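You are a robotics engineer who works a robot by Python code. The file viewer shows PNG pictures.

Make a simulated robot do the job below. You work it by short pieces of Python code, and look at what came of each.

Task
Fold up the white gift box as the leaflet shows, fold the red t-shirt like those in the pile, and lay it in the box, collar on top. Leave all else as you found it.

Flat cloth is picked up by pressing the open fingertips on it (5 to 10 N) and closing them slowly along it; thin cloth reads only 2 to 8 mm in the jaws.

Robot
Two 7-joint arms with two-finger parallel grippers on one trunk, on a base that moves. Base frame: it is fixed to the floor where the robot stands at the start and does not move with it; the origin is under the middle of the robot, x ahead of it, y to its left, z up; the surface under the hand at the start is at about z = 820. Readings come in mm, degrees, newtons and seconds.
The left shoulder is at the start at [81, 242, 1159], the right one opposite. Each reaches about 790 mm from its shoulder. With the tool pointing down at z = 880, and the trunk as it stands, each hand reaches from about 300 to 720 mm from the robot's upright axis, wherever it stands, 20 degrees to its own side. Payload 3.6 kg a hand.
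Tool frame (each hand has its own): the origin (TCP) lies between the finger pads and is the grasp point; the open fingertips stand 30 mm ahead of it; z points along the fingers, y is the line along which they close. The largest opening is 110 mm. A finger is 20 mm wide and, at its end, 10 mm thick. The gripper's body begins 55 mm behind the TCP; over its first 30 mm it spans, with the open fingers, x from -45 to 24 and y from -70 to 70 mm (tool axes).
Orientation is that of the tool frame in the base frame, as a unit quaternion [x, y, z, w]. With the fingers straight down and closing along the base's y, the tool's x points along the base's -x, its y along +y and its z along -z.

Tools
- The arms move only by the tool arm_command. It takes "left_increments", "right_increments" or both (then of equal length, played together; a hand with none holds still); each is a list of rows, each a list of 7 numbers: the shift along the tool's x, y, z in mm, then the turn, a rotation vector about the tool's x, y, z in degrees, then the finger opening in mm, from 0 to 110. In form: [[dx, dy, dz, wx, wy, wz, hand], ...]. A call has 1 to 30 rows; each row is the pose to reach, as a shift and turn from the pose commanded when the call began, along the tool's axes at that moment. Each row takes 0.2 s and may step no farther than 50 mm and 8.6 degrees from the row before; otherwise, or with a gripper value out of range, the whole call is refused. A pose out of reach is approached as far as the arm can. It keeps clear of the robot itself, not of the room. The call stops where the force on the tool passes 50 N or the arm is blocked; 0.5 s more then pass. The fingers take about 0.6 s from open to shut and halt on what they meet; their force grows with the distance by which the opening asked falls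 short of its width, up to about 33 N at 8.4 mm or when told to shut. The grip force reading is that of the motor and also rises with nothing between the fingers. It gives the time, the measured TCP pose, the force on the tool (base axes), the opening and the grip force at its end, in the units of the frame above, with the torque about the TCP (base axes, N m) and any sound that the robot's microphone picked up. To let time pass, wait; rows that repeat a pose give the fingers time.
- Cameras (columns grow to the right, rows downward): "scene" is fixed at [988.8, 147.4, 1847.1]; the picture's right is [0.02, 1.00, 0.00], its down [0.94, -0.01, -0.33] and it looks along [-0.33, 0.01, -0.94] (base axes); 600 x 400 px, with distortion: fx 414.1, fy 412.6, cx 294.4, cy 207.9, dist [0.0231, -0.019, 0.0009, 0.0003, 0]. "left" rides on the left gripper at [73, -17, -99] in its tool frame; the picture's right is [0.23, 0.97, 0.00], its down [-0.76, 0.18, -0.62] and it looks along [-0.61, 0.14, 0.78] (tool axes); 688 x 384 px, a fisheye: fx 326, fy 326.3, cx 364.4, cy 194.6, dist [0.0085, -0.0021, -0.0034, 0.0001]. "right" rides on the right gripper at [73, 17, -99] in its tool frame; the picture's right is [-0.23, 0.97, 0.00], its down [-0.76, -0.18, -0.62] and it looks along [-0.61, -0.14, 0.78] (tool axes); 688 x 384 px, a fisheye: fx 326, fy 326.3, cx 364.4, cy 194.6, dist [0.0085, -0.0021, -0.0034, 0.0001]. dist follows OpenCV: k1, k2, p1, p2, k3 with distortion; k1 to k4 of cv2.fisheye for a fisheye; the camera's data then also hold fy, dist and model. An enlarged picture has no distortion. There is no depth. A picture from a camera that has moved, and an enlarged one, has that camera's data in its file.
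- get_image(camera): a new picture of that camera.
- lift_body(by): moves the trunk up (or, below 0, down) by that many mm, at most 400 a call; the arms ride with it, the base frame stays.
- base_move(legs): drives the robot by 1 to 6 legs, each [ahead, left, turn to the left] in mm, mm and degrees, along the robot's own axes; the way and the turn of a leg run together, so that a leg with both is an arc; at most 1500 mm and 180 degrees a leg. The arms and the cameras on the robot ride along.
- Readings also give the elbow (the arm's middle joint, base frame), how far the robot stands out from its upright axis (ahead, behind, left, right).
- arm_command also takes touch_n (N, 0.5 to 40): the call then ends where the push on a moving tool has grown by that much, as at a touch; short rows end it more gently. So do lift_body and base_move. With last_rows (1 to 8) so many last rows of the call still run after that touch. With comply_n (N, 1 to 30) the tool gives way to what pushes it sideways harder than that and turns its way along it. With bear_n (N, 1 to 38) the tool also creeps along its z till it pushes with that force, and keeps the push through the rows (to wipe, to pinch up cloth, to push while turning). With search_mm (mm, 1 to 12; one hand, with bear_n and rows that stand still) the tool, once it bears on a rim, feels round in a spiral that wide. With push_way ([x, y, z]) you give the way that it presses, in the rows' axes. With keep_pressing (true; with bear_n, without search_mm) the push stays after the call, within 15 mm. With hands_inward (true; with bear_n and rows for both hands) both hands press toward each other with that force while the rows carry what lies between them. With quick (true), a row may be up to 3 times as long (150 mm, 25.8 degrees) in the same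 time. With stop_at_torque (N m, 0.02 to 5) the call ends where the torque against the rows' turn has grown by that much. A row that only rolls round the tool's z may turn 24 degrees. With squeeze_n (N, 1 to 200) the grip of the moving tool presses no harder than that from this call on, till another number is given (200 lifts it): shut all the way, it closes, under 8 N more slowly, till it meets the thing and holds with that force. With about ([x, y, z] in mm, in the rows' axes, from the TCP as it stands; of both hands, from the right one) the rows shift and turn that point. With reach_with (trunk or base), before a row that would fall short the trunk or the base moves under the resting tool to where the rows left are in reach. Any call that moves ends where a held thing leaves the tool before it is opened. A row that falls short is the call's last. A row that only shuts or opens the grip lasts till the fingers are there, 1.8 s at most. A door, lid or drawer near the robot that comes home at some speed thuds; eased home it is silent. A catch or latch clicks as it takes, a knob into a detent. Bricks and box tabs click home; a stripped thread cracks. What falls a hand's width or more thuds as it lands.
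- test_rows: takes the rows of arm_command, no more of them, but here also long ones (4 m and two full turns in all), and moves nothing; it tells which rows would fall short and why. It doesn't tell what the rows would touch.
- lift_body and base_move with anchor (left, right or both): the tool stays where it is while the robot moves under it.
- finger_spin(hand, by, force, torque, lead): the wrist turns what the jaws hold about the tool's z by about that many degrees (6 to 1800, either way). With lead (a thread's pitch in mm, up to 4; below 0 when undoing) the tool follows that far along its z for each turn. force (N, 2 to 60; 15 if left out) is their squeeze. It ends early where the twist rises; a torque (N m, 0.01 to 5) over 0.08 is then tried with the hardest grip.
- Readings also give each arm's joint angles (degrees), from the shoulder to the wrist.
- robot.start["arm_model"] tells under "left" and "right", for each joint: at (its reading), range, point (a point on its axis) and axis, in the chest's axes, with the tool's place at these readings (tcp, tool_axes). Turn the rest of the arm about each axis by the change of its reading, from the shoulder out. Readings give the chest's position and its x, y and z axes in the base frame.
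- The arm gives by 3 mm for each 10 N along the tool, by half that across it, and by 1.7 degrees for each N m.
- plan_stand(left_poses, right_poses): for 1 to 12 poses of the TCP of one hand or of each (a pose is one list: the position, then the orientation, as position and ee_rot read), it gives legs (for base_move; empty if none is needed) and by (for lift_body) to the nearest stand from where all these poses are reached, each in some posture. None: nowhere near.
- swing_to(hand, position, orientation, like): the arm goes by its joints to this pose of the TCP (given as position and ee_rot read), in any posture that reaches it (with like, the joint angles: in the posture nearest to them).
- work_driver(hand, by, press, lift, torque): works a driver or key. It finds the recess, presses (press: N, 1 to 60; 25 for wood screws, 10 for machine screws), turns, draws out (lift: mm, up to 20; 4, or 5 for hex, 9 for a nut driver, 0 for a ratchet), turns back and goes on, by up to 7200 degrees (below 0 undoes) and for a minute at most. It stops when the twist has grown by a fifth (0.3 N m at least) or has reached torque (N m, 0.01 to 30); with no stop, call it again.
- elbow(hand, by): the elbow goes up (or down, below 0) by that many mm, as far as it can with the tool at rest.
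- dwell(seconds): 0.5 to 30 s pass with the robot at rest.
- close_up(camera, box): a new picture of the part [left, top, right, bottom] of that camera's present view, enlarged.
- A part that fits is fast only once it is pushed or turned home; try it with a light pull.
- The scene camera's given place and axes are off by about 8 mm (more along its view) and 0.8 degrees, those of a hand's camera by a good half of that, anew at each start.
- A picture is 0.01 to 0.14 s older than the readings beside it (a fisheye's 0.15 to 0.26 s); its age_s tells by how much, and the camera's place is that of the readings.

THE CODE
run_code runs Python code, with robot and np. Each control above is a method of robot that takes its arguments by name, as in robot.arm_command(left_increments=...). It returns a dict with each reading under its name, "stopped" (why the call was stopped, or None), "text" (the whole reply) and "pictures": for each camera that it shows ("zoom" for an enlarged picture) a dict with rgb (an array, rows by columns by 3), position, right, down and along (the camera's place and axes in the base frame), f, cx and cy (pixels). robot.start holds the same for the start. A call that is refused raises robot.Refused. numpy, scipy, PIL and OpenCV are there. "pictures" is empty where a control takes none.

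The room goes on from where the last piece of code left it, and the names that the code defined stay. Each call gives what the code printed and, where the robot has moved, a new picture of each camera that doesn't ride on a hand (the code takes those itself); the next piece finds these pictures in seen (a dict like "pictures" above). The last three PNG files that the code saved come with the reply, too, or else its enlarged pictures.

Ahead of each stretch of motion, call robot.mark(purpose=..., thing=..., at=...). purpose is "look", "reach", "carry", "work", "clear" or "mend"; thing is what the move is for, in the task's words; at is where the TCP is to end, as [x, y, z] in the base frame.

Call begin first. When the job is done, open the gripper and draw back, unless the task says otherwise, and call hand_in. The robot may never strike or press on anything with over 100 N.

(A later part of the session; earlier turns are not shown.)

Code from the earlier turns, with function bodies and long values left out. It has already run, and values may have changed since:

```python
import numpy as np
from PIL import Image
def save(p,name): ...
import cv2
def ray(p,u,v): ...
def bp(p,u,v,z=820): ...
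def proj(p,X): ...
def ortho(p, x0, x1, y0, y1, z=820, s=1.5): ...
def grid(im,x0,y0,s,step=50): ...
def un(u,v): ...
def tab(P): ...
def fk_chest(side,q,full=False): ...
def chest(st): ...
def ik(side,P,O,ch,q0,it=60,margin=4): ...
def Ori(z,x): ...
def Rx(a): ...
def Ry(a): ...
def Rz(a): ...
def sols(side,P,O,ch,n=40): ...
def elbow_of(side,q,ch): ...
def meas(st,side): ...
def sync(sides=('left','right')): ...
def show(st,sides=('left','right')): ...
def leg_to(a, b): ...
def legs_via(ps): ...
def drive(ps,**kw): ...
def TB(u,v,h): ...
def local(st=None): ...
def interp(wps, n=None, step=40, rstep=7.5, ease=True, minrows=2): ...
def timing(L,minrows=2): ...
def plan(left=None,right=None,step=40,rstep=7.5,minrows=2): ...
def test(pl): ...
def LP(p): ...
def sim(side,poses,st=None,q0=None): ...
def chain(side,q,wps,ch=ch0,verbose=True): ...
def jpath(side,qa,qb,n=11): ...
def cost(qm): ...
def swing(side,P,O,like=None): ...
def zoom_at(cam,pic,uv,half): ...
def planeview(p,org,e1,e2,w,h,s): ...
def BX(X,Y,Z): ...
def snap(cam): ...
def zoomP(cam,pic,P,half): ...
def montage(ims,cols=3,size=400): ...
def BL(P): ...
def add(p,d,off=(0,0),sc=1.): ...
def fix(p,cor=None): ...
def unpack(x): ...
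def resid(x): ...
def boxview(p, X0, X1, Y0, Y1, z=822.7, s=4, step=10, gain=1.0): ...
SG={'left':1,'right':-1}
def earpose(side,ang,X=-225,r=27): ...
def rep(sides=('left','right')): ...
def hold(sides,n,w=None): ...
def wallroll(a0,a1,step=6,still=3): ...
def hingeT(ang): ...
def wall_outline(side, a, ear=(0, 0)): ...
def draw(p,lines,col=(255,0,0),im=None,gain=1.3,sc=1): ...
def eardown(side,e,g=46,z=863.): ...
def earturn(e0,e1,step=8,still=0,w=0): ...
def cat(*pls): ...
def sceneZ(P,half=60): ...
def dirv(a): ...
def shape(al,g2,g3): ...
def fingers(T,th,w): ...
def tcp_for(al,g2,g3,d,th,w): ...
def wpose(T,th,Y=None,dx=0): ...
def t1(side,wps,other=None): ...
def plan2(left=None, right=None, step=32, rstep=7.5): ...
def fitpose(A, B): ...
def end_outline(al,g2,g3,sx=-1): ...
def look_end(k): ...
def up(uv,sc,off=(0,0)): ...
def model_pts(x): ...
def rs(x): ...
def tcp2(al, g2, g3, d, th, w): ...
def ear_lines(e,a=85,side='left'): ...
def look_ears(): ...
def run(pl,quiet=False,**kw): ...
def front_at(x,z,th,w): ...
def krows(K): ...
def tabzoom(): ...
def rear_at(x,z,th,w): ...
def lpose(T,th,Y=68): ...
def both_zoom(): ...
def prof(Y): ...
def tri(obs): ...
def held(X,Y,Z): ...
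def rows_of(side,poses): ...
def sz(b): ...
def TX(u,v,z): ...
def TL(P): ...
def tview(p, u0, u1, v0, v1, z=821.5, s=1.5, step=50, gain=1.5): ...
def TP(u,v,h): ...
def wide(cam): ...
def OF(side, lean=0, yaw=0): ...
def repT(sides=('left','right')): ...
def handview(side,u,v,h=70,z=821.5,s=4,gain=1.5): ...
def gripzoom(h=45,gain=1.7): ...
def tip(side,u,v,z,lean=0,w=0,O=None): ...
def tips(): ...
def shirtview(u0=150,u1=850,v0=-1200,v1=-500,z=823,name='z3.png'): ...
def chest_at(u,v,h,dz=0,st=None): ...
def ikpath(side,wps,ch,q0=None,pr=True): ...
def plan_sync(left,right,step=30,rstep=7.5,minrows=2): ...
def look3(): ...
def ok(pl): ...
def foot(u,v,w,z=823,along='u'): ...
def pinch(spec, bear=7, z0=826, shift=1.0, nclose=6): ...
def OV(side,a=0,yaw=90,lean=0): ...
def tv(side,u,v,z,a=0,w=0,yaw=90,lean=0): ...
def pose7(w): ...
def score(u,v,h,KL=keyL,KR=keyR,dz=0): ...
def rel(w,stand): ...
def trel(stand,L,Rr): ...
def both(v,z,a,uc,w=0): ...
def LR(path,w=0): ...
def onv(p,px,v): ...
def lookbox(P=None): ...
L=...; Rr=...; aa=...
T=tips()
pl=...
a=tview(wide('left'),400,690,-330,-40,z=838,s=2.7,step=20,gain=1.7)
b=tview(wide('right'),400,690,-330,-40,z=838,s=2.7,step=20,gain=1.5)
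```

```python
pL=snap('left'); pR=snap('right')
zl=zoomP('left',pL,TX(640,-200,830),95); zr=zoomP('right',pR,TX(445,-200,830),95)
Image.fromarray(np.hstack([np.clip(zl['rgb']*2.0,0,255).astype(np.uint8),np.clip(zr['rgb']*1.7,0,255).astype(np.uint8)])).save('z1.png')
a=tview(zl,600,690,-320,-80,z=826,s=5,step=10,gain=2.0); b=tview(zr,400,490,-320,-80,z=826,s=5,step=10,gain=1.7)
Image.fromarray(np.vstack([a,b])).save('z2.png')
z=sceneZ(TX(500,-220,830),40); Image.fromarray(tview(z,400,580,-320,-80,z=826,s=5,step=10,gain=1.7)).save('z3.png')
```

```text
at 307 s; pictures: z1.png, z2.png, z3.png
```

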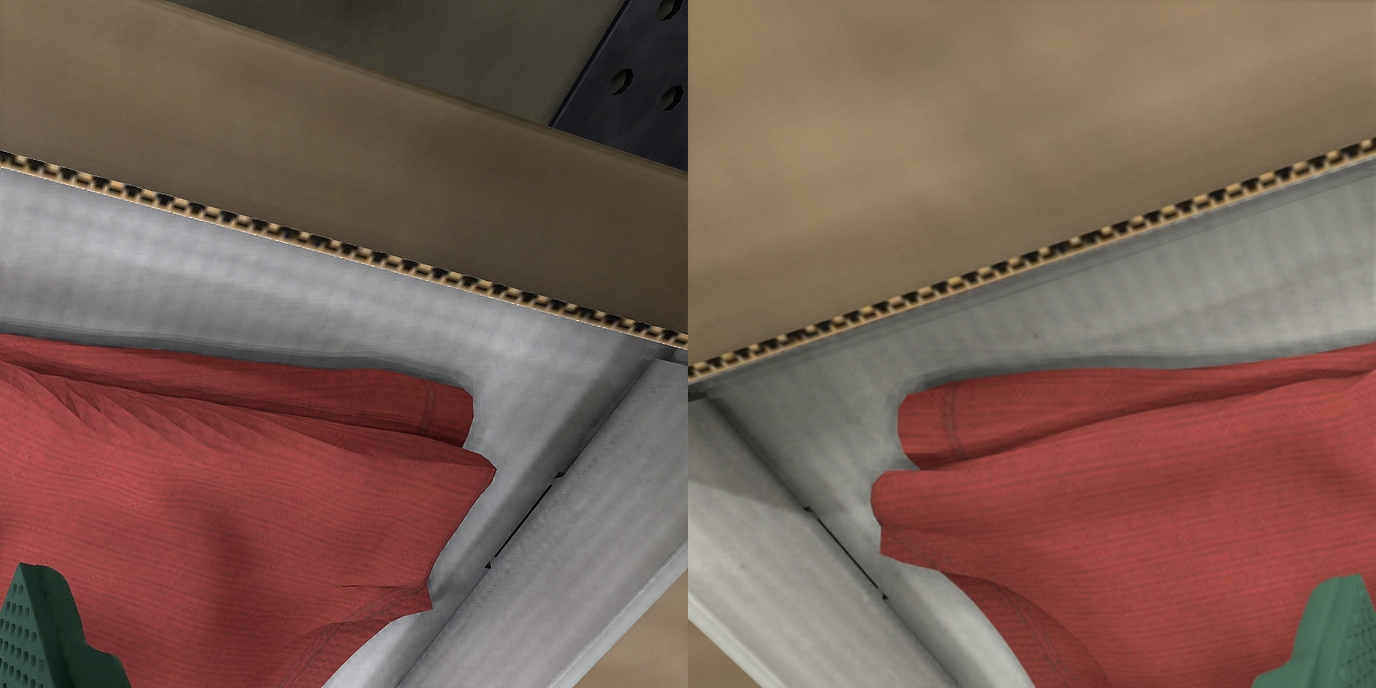

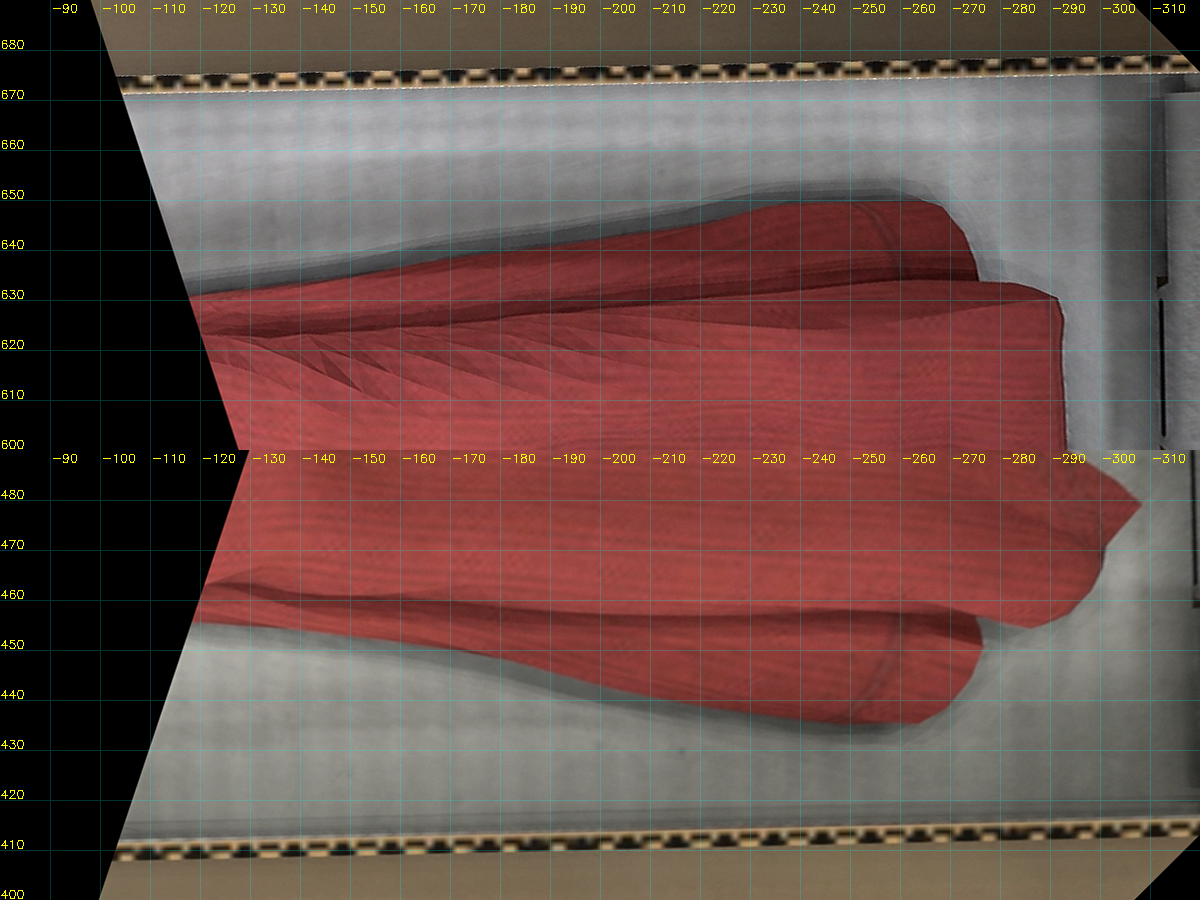

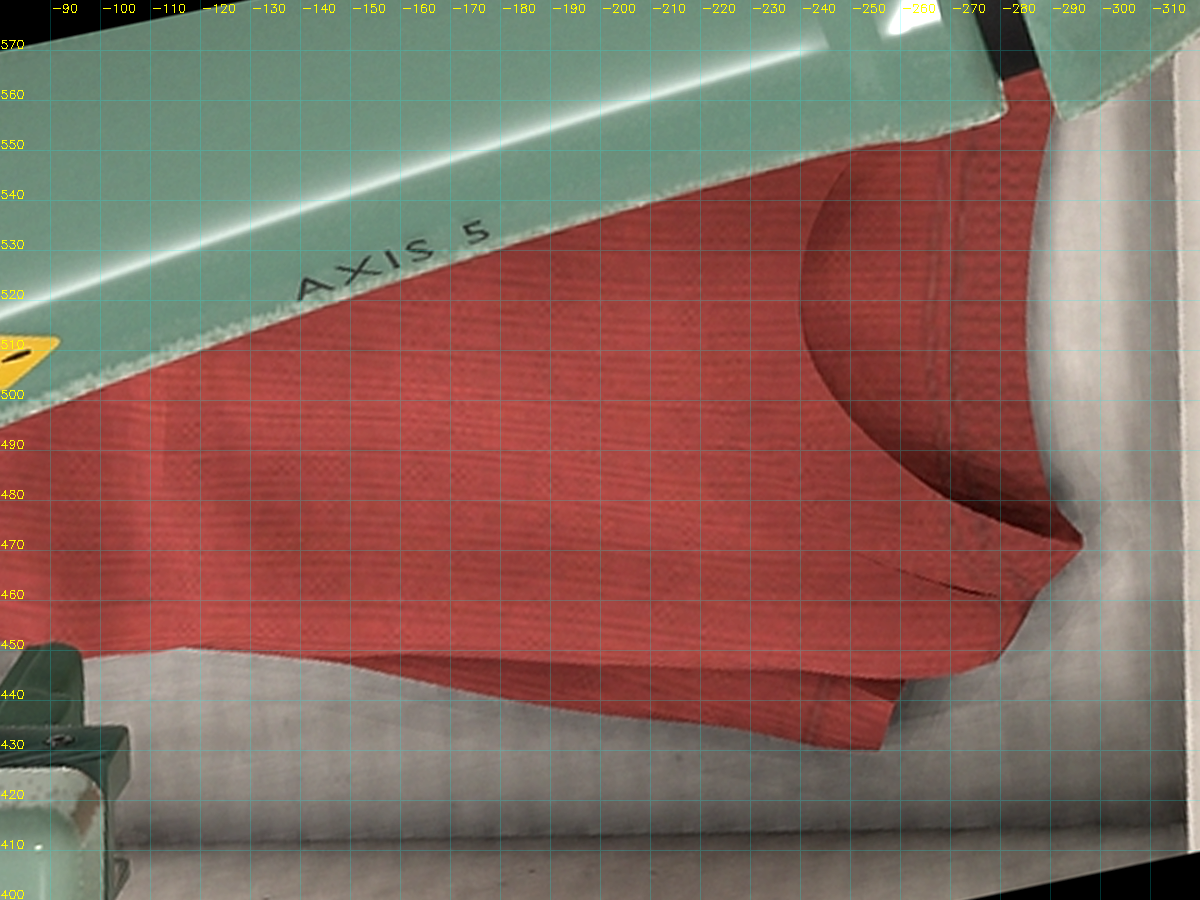

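```python
sync()
pl=plan_sync([tv('left',640,-200,935,0,16),tv('left',653,-238,885,0,16)],[tv('right',446,-200,935,0,16),tv('right',433,-238,885,0,16)],step=28)
for s in SG: pl[s]=[(a,b,16.) for a,b,c in pl[s]]
print(robot.test_rows(left_increments=rows_of('left',[pl['left'][-1],tv('left',653,-238,826,0,16),tv('left',637,-238,826,0,16)]),right_increments=rows_of('right',[pl['right'][-1],tv('right',433,-238,826,0,16),tv('right',450,-238,826,0,16)]))['text'])
if ok(pl):
    robot.mark(purpose='work',thing='red t-shirt: tuck in the spread hem corners',at=tv('left',638,-238,827)[0].tolist())
    st=run(pl); print(tips()); repT()
    pL=snap('left'); pR=snap('right')
    a=draw(pL,foot(653,-238,16,z=827,along='v'),col=(255,255,0),gain=1.5,sc=1.5); b=draw(pR,foot(433,-238,16,z=827,along='v'),col=(255,255,0),gain=1.3,sc=1.5)
    Image.fromarray(np.vstack([a,b])).save('z1.png')
```

```text
every row is in reach
8 rows: every row is in reach
t 309.3 stopped: None | base [1282.6, 316.2, -167.4]
  left [910.4, 284.0, 914.8] F [-0.6, -0.6, 0.8] T [0.0, 0.01, 0.0] w 16.2 g 0.1 q [91, 5, -90, 106, 117, -112, 113]
  right [694.2, 329.5, 913.5] F [1.0, 0.7, 0.3] T [0.05, 0.02, -0.01] w 16.4 g 0.2 q [78, 24, -65, 82, 114, -128, -58]
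  >> left joints allow a turn about the tool's z of: [310.0, -120.0]
  >> right joints allow a turn about the tool's z of: [270.0, -130.0]
  >> stops so far: 1
{'left': array([ 654.56772573, -237.24939232,  884.80012006]), 'right': array([ 433.675948  , -238.35700743,  883.50120085])}
   left table [ 654.5 -237.3  914.8] cmd [ 653. -238.  915.] rot err [ 0.1 -0.1 -0.1] F [-0.5 -0.7  0.8] w 16.2 g 0.1 elbow [ 751. -514. 1104.]
   right table [ 433.6 -238.6  913.5] cmd [ 433. -238.  915.] rot err [ 0.5 -0.2  0. ] F [0.8 0.9 0.3] w 16.4 g 0.2 elbow [ 529.   28. 1054.]
at 309 s; pictures: scene, z1.png
```

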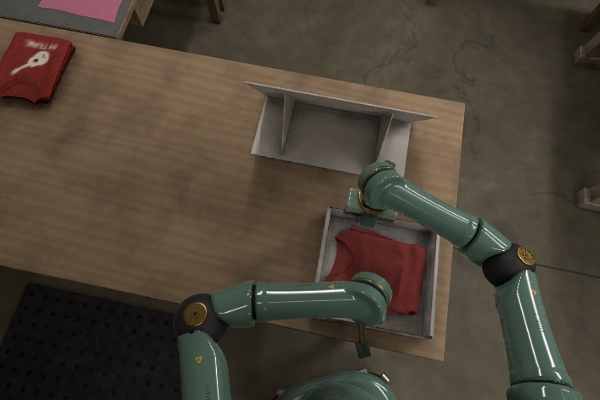

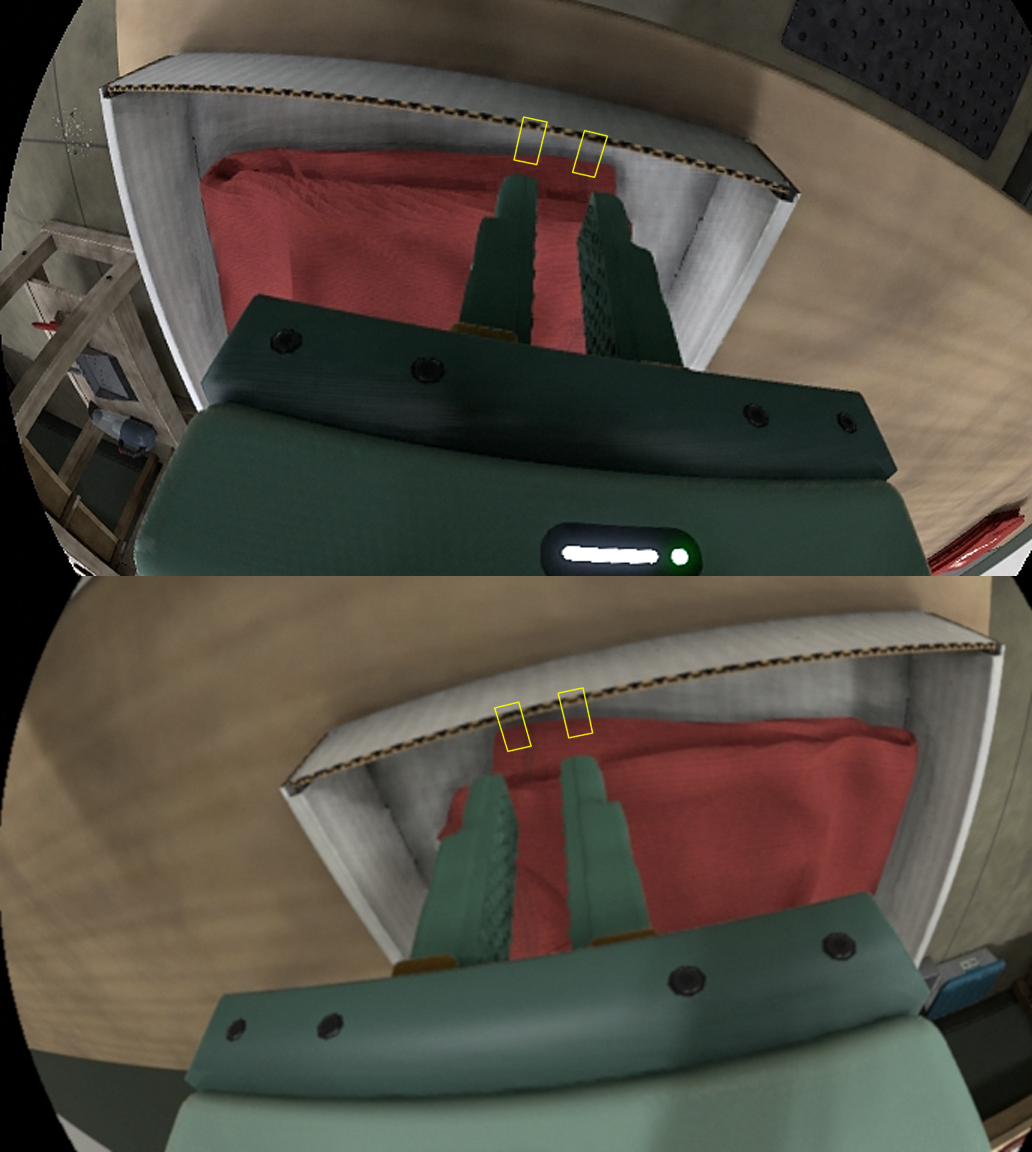

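```python
pl=plan_sync([tv('left',650,-238,850,0,16),tv('left',650,-238,831,0,16)],[tv('right',433,-238,850,0,16),tv('right',433,-238,831,0,16)],step=16)
st=run(pl,quiet=True); print(tips()); repT()
st=run(hold(('left','right'),3),quiet=True,bear_n=2.5); T=tips(); print(T); repT()
gripzoom(h=110,gain=1.7); Image.open('z1.png').save('z3.png')
pl=plan_sync([tv('left',635,-238,T['left'][2],0,16)],[tv('right',451,-238,T['right'][2],0,16)],step=5)
st=run(pl,bear_n=2.5); print(tips()); repT()
gripzoom(h=140,gain=1.7)
```

```text
{'left': array([ 651.48578712, -236.75003129,  830.90006004]), 'right': array([ 434.48407442, -239.56658048,  829.90060056])}
   left table [ 651.4 -236.8  860.9] cmd [ 650. -238.  861.] rot err [ 0.  -0.1  0. ] F [-0.2  0.1  0.3] w 16.2 g 0.0 elbow [ 760. -507. 1058.]
   right table [ 434.4 -239.8  859.9] cmd [ 433. -238.  861.] rot err [ 0.4 -0.1  0.2] F [ 0.2 -0.1  1.1] w 16.4 g 0.1 elbow [ 545.   28. 1023.]
  resync left err 3.8 0.1
  resync right err 3.8 0.4
{'left': array([ 650.67464809, -236.31179222,  827.70006004]), 'right': array([ 433.72833641, -238.91170641,  827.40060056])}
   left table [ 650.6 -236.3  857.7] cmd [ 650.6 -236.3  857.7] rot err [ 0. -0.  0.] F [-0.1 -0.   0.2] w 16.2 g 0.1 elbow [ 759. -507. 1056.]
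   right table [ 433.7 -239.1  857.4] cmd [ 433.7 -239.1  857.4] rot err [0. 0. 0.] F [ 0.3 -0.3 -0. ] w 16.4 g 0.0 elbow [ 544.   25. 1025.]
  resync left err 2.7 0.5
  resync right err 0.5 0.4
t 313.1 stopped: None | base [1282.6, 316.1, -167.4]
  left [891.5, 286.1, 855.4] F [1.8, -0.1, 2.2] T [-0.02, -0.05, 0.0] w 16.2 g 0.1 q [82, 4, -92, 99, 107, -109, 105]
  right [711.2, 326.8, 857.7] F [-1.3, -0.2, 2.3] T [-0.03, 0.02, 0.01] w 16.4 g 0.4 q [70, 24, -64, 84, 104, -121, -62]
  >> left joints allow a turn about the tool's z of: [290.0, -70.0]
  >> right joints allow a turn about the tool's z of: [240.0, -110.0]
  >> stops so far: 1
{'left': array([ 635.47260944, -239.216159  ,  825.40029996]), 'right': array([ 450.84765179, -237.82160324,  827.70060056])}
   left table [ 635.6 -239.3  855.4] cmd [ 635.6 -239.3  855.4] rot err [-0. -0. -0.] F [1.8 0.3 2.2] w 16.2 g 0.1 elbow [ 758. -502. 1054.]
   right table [ 450.8 -237.6  857.7] cmd [ 450.8 -237.6  857.7] rot err [-0.  0.  0.] F [-1.2 -0.5  2.3] w 16.4 g 0.4 elbow [ 543.   37. 1019.]
at 313 s; pictures: scene, z3.png, z1.png
```

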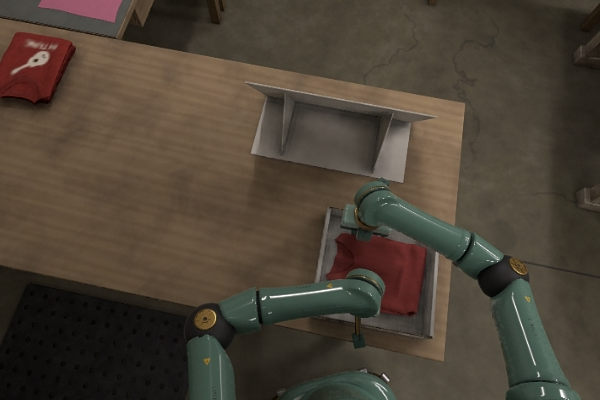

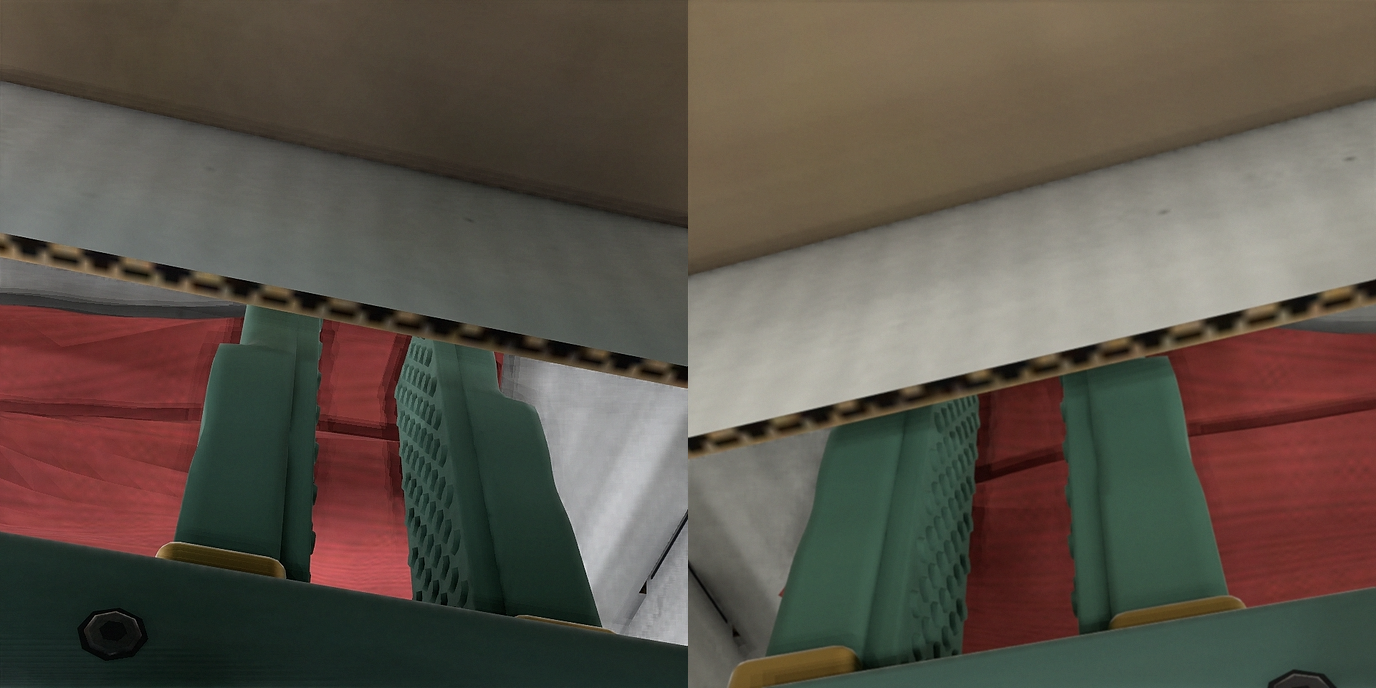

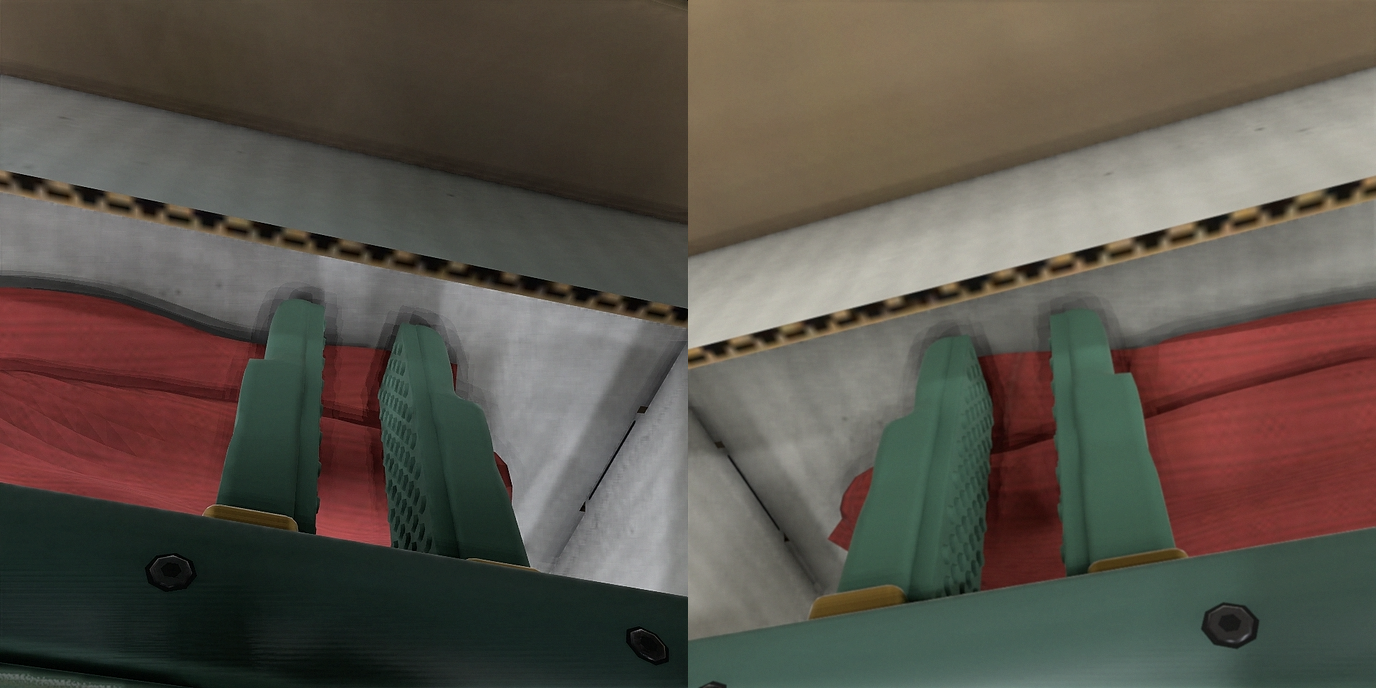

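```python
T=tips()
pl={s:[tv(s,T[s][0]+sg*du,T[s][1],z,0,16) for du,z in ((1,831),(4,840),(7,856),(8,880),(8,908),(8,932),(8,945))] for s,sg in (('left',1),('right',-1))}
if ok(pl):
    robot.mark(purpose='clear',thing='red t-shirt in the gift box',at=pl['left'][-1][0].tolist())
    st=run(pl); print(tips())
lookbox()
a=tview(wide('left'),400,690,-330,-40,z=832,s=2.7,step=20,gain=1.7); b=tview(wide('right'),400,690,-330,-40,z=832,s=2.7,step=20,gain=1.5)
Image.fromarray(np.hstack([a,b])).save('z3.png')
```

```text
7 rows: every row is in reach
t 315.0 stopped: None | base [1282.6, 316.1, -167.4]
  left [898.0, 285.9, 975.4] F [0.9, 0.1, 0.2] T [0.0, 0.05, 0.02] w 16.2 g 0.0 q [99, 4, -87, 104, 128, -114, 113]
  right [702.8, 329.0, 972.8] F [-0.9, -0.3, -0.4] T [-0.01, 0.0, 0.01] w 16.4 g 0.0 q [87, 26, -68, 85, 125, -132, -51]
  >> left joints allow a turn about the tool's z of: [310.0, -110.0]
  >> right joints allow a turn about the tool's z of: [270.0, -140.0]
  >> stops so far: 1
{'left': array([ 642.12537368, -238.18966177,  945.40048035]), 'right': array([ 442.14055053, -237.15135751,  942.80029996])}
at 315 s; pictures: scene, z1.png, z2.png, z3.png
```

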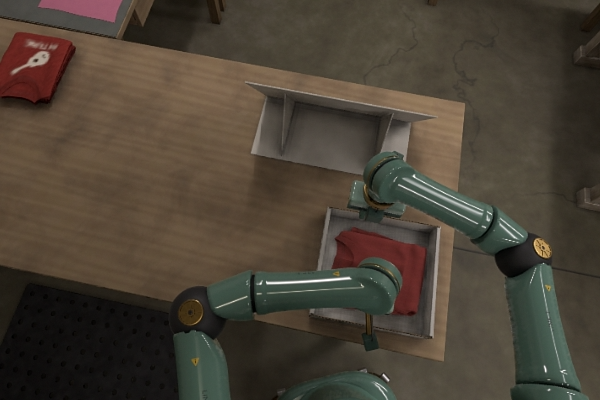

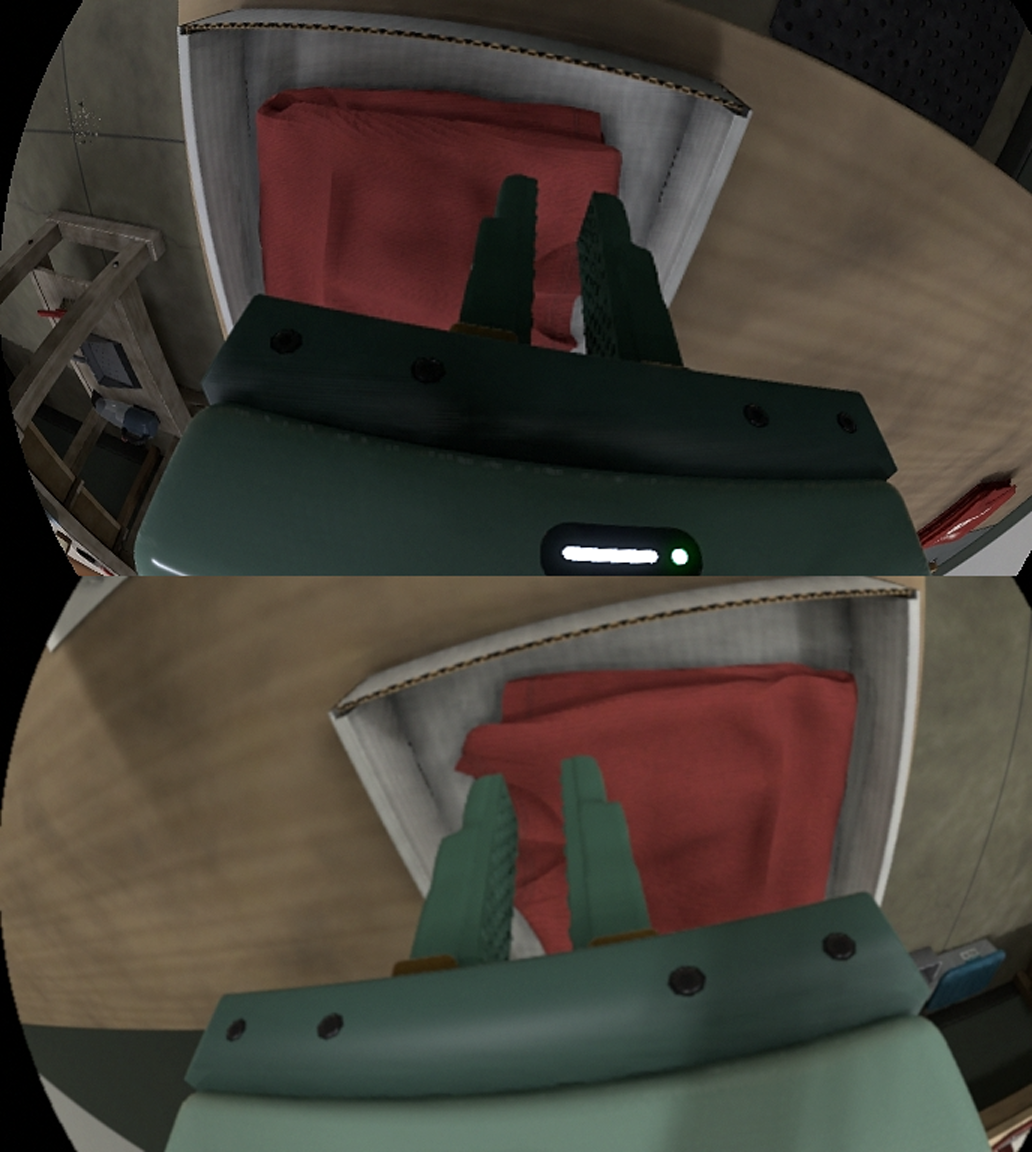

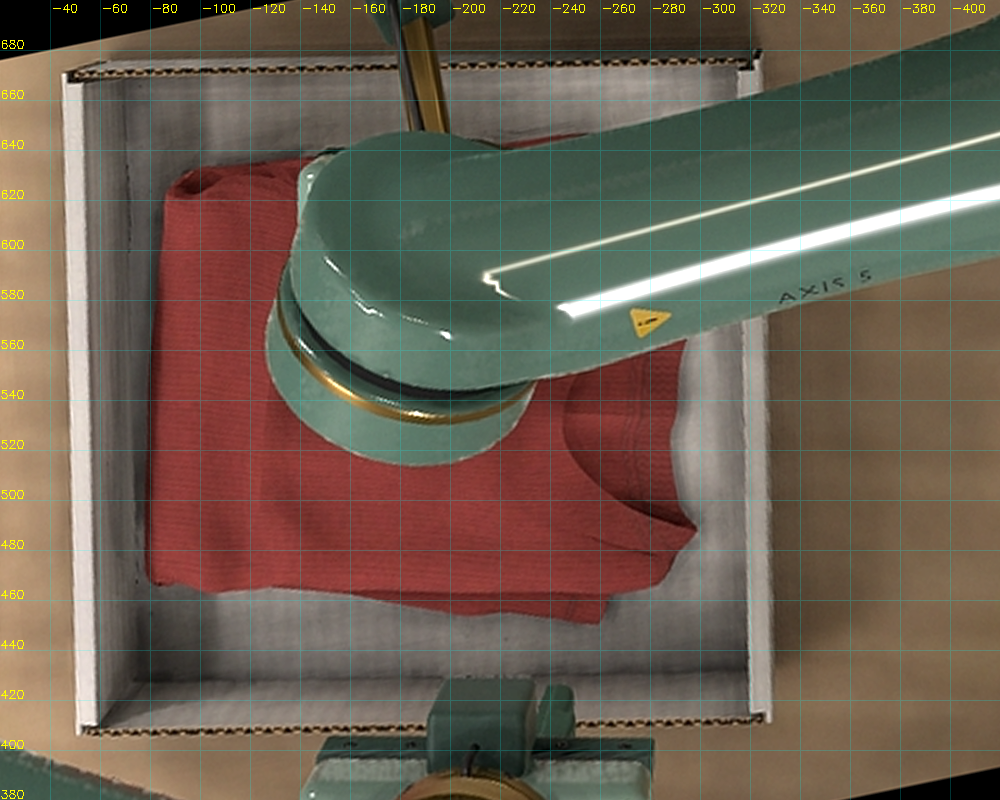

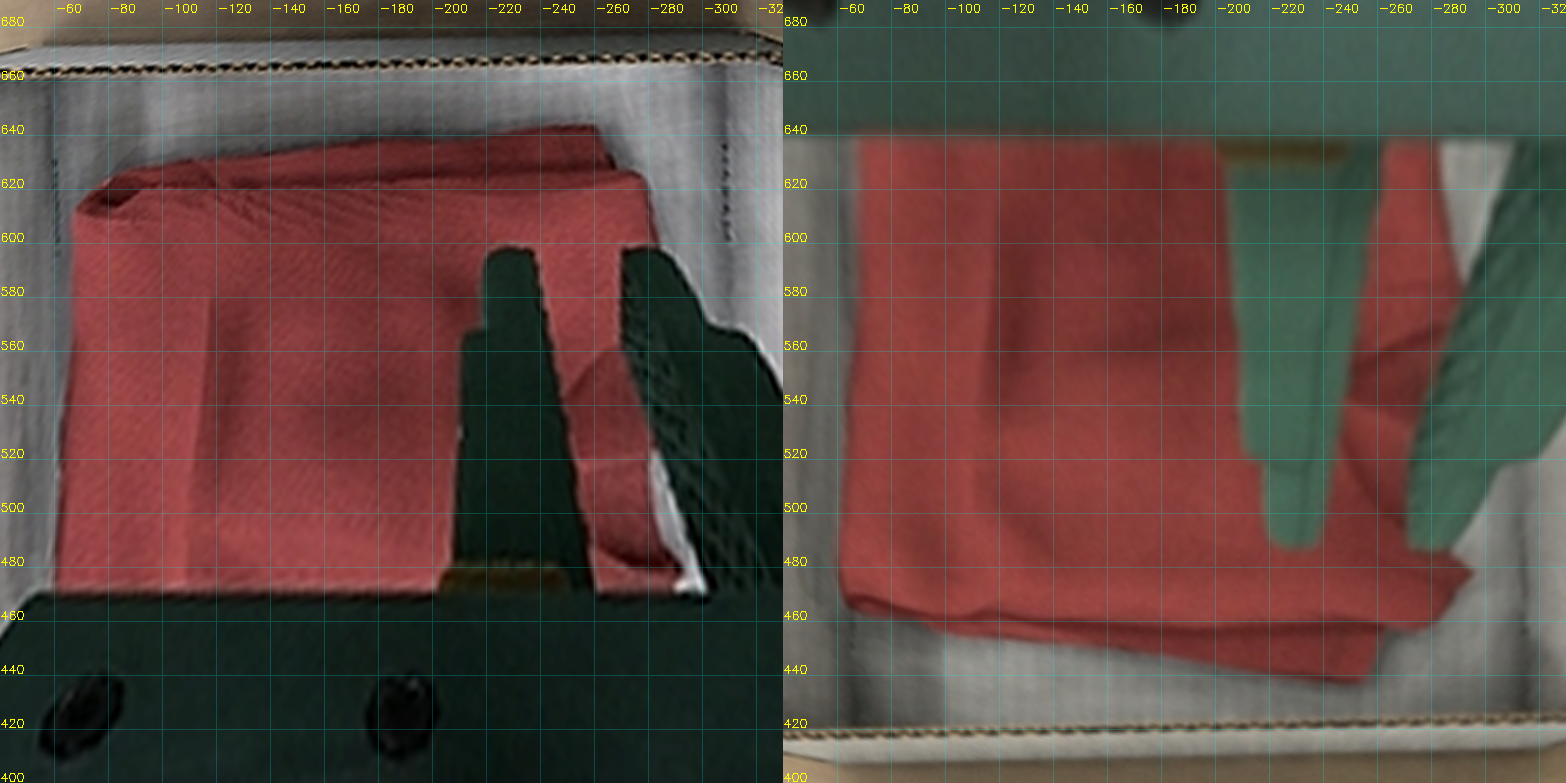

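```python
sync()
Lw=[tv('left',665,-300,985,0,60,yaw=80),tv('left',740,-480,1010,0,90,yaw=60)]
Rw=[tv('right',470,-160,985,0,60,yaw=80),tv('right',620,90,1010,0,90,yaw=60)]
pl=plan_sync(Lw,Rw,step=36)
if ok(pl):
    robot.mark(purpose='clear',thing='gift box with the red t-shirt',at=Lw[-1][0].tolist())
    st=run(pl); print(tips())
zb=sceneZ(TX(540,-188,850),75); a=tview(zb,380,700,-350,-30,z=836,s=2.5,step=20,gain=1.4)
z1=sceneZ(TX(155,-1245,850),45); b=tview(z1,-5,315,-1405,-1085,z=855,s=2.5,step=20,gain=1.9)
Image.fromarray(np.hstack([a,np.rot90(b,-1)])).save('z1.png')
Image.fromarray(cv2.resize(np.clip(zb['rgb']*1.35,0,255).astype(np.uint8),None,fx=1.8,fy=1.8,interpolation=cv2.INTER_CUBIC)).save('z2.png')
s0=robot.start['pictures']['scene']['rgb']; s1=snap('scene')['rgb']; Image.fromarray(cv2.resize(np.hstack([s0,s1]),None,fx=1.4,fy=1.4,interpolation=cv2.INTER_CUBIC)).save('z3.png')
```

```text
12 rows: right hand would fall short: row 11, 12 (row 11: joint 4 at its end (1 is at the shoulder); short by 31.0 mm and 2.0 degrees; the last pose is in reach with the trunk moved by -100.0 mm; with reach_with the robot looks for a place from which the rows are in reach)
at 315 s; pictures: scene, z1.png, z2.png, z3.png
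```

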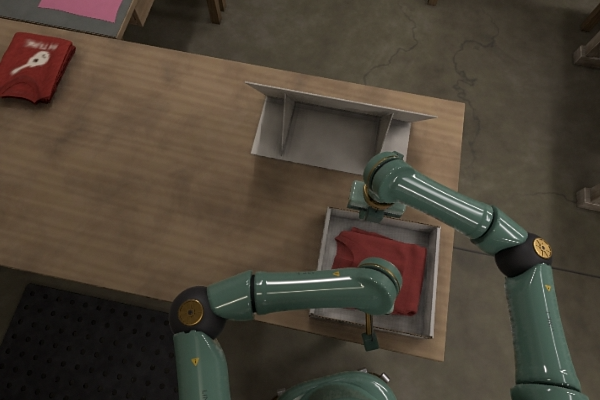

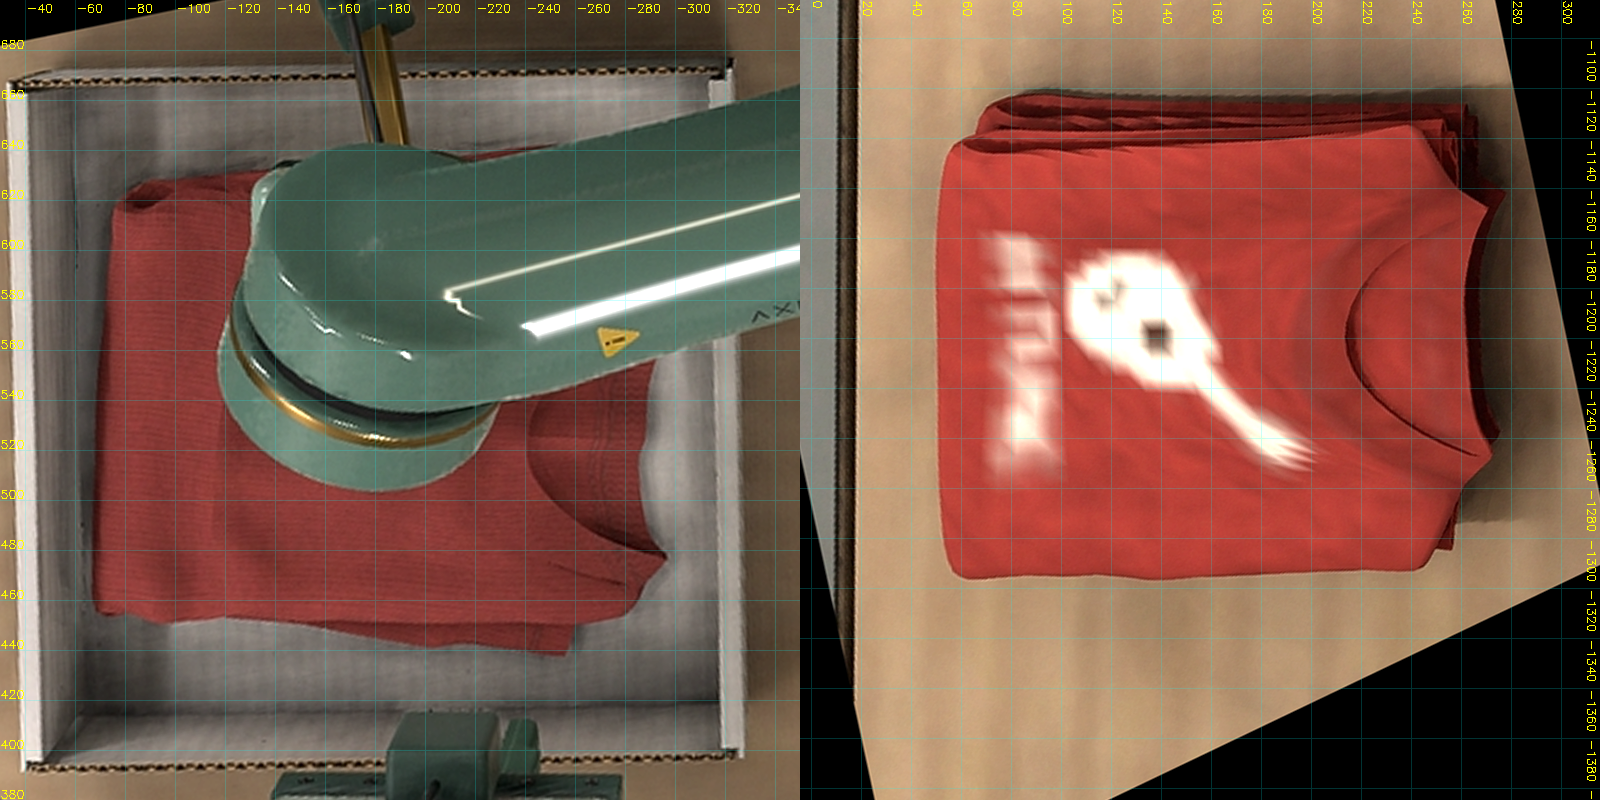

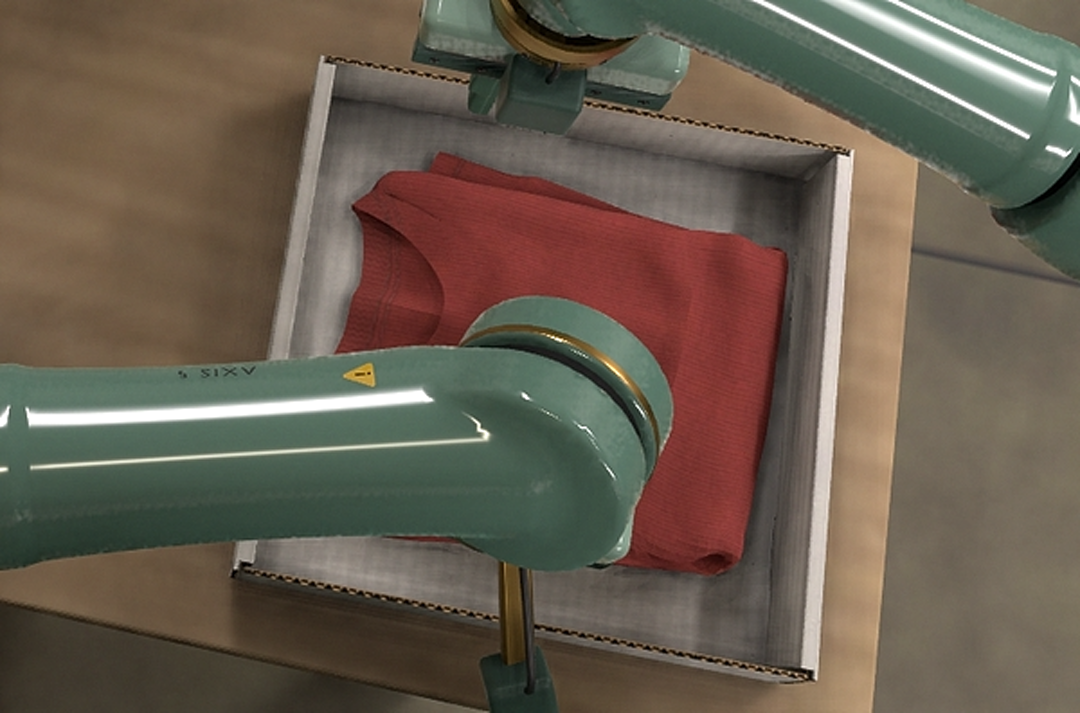

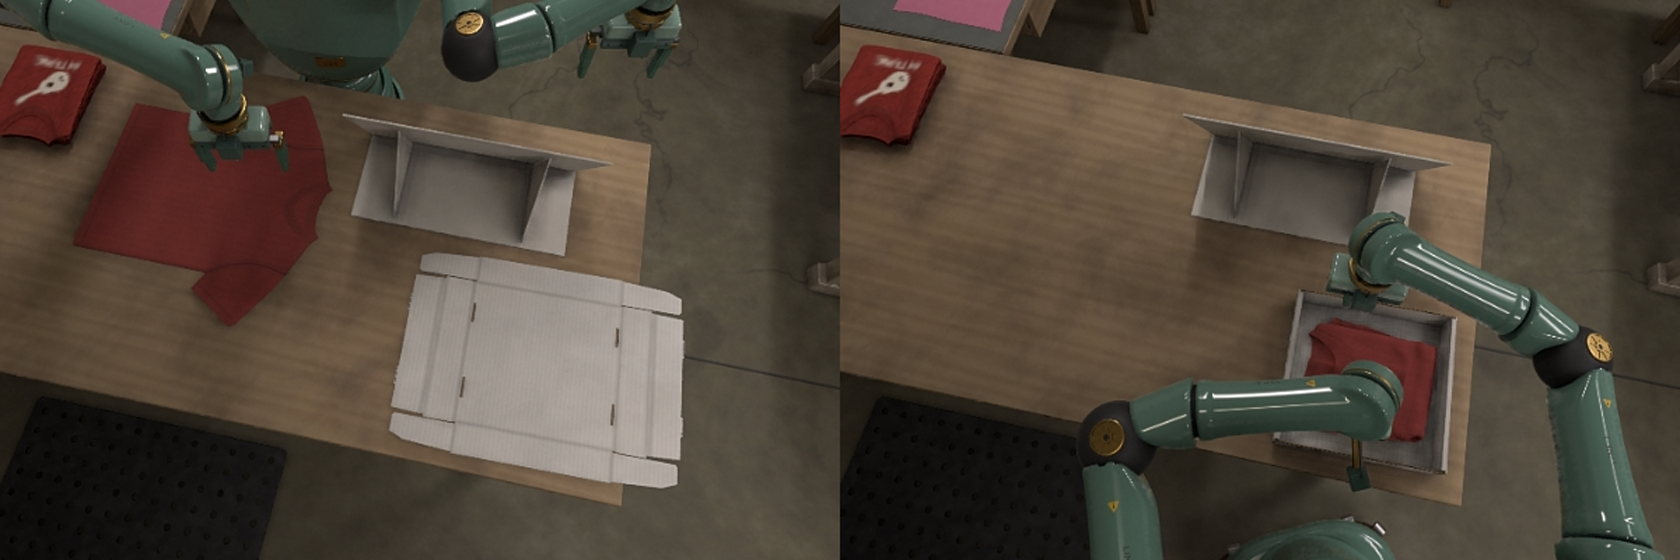

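```python
Lw=[tv('left',660,-300,985,0,60,yaw=80),tv('left',700,-500,1000,0,90,yaw=60)]
Rw=[tv('right',460,-160,985,0,60,yaw=80),tv('right',510,80,1000,0,90,yaw=60)]
pl=plan_sync(Lw,Rw,step=36)
if ok(pl):
    robot.mark(purpose='clear',thing='gift box with the red t-shirt',at=Lw[-1][0].tolist())
    st=run(pl); print(tips())
zb=sceneZ(TX(540,-188,850),75); a=tview(zb,380,700,-350,-30,z=836,s=2.5,step=20,gain=1.4)
Image.fromarray(np.hstack([a,np.rot90(b,-1)])).save('z1.png')
Image.fromarray(cv2.resize(np.clip(zb['rgb']*1.35,0,255).astype(np.uint8),None,fx=1.8,fy=1.8,interpolation=cv2.INTER_CUBIC)).save('z2.png')
ims=[np.clip(snap(s)['rgb']*1.3,0,255).astype(np.uint8) for s in ('left','right')]
Image.fromarray(cv2.resize(np.vstack(ims),None,fx=1.5,fy=1.5,interpolation=cv2.INTER_CUBIC)).save('z3.png')
```

```text
11 rows: every row is in reach
t 318.0 stopped: None | base [1282.6, 316.2, -167.4]
  left [902.7, 15.4, 1030.2] F [-0.1, 0.3, -0.2] T [-0.01, -0.03, -0.01] w 90.1 g 0.0 q [95, 49, -70, 119, 144, -133, 64]
  right [837.2, 625.1, 1030.1] F [-0.7, 0.3, -0.1] T [-0.03, 0.0, 0.02] w 90.4 g 0.0 q [92, 89, -67, 127, 144, -127, -41]
  >> left joints allow a turn about the tool's z of: [260.0, -150.0]
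  >> right joints allow a turn about the tool's z of: [210.0, -130.0]
  >> stops so far: 1
{'left': array([ 703.74231015, -501.32225357, 1000.20047995]), 'right': array([ 510.7052869 ,   80.51184874, 1000.10011994])}
at 318 s; pictures: scene, z1.png, z2.png, z3.png
```

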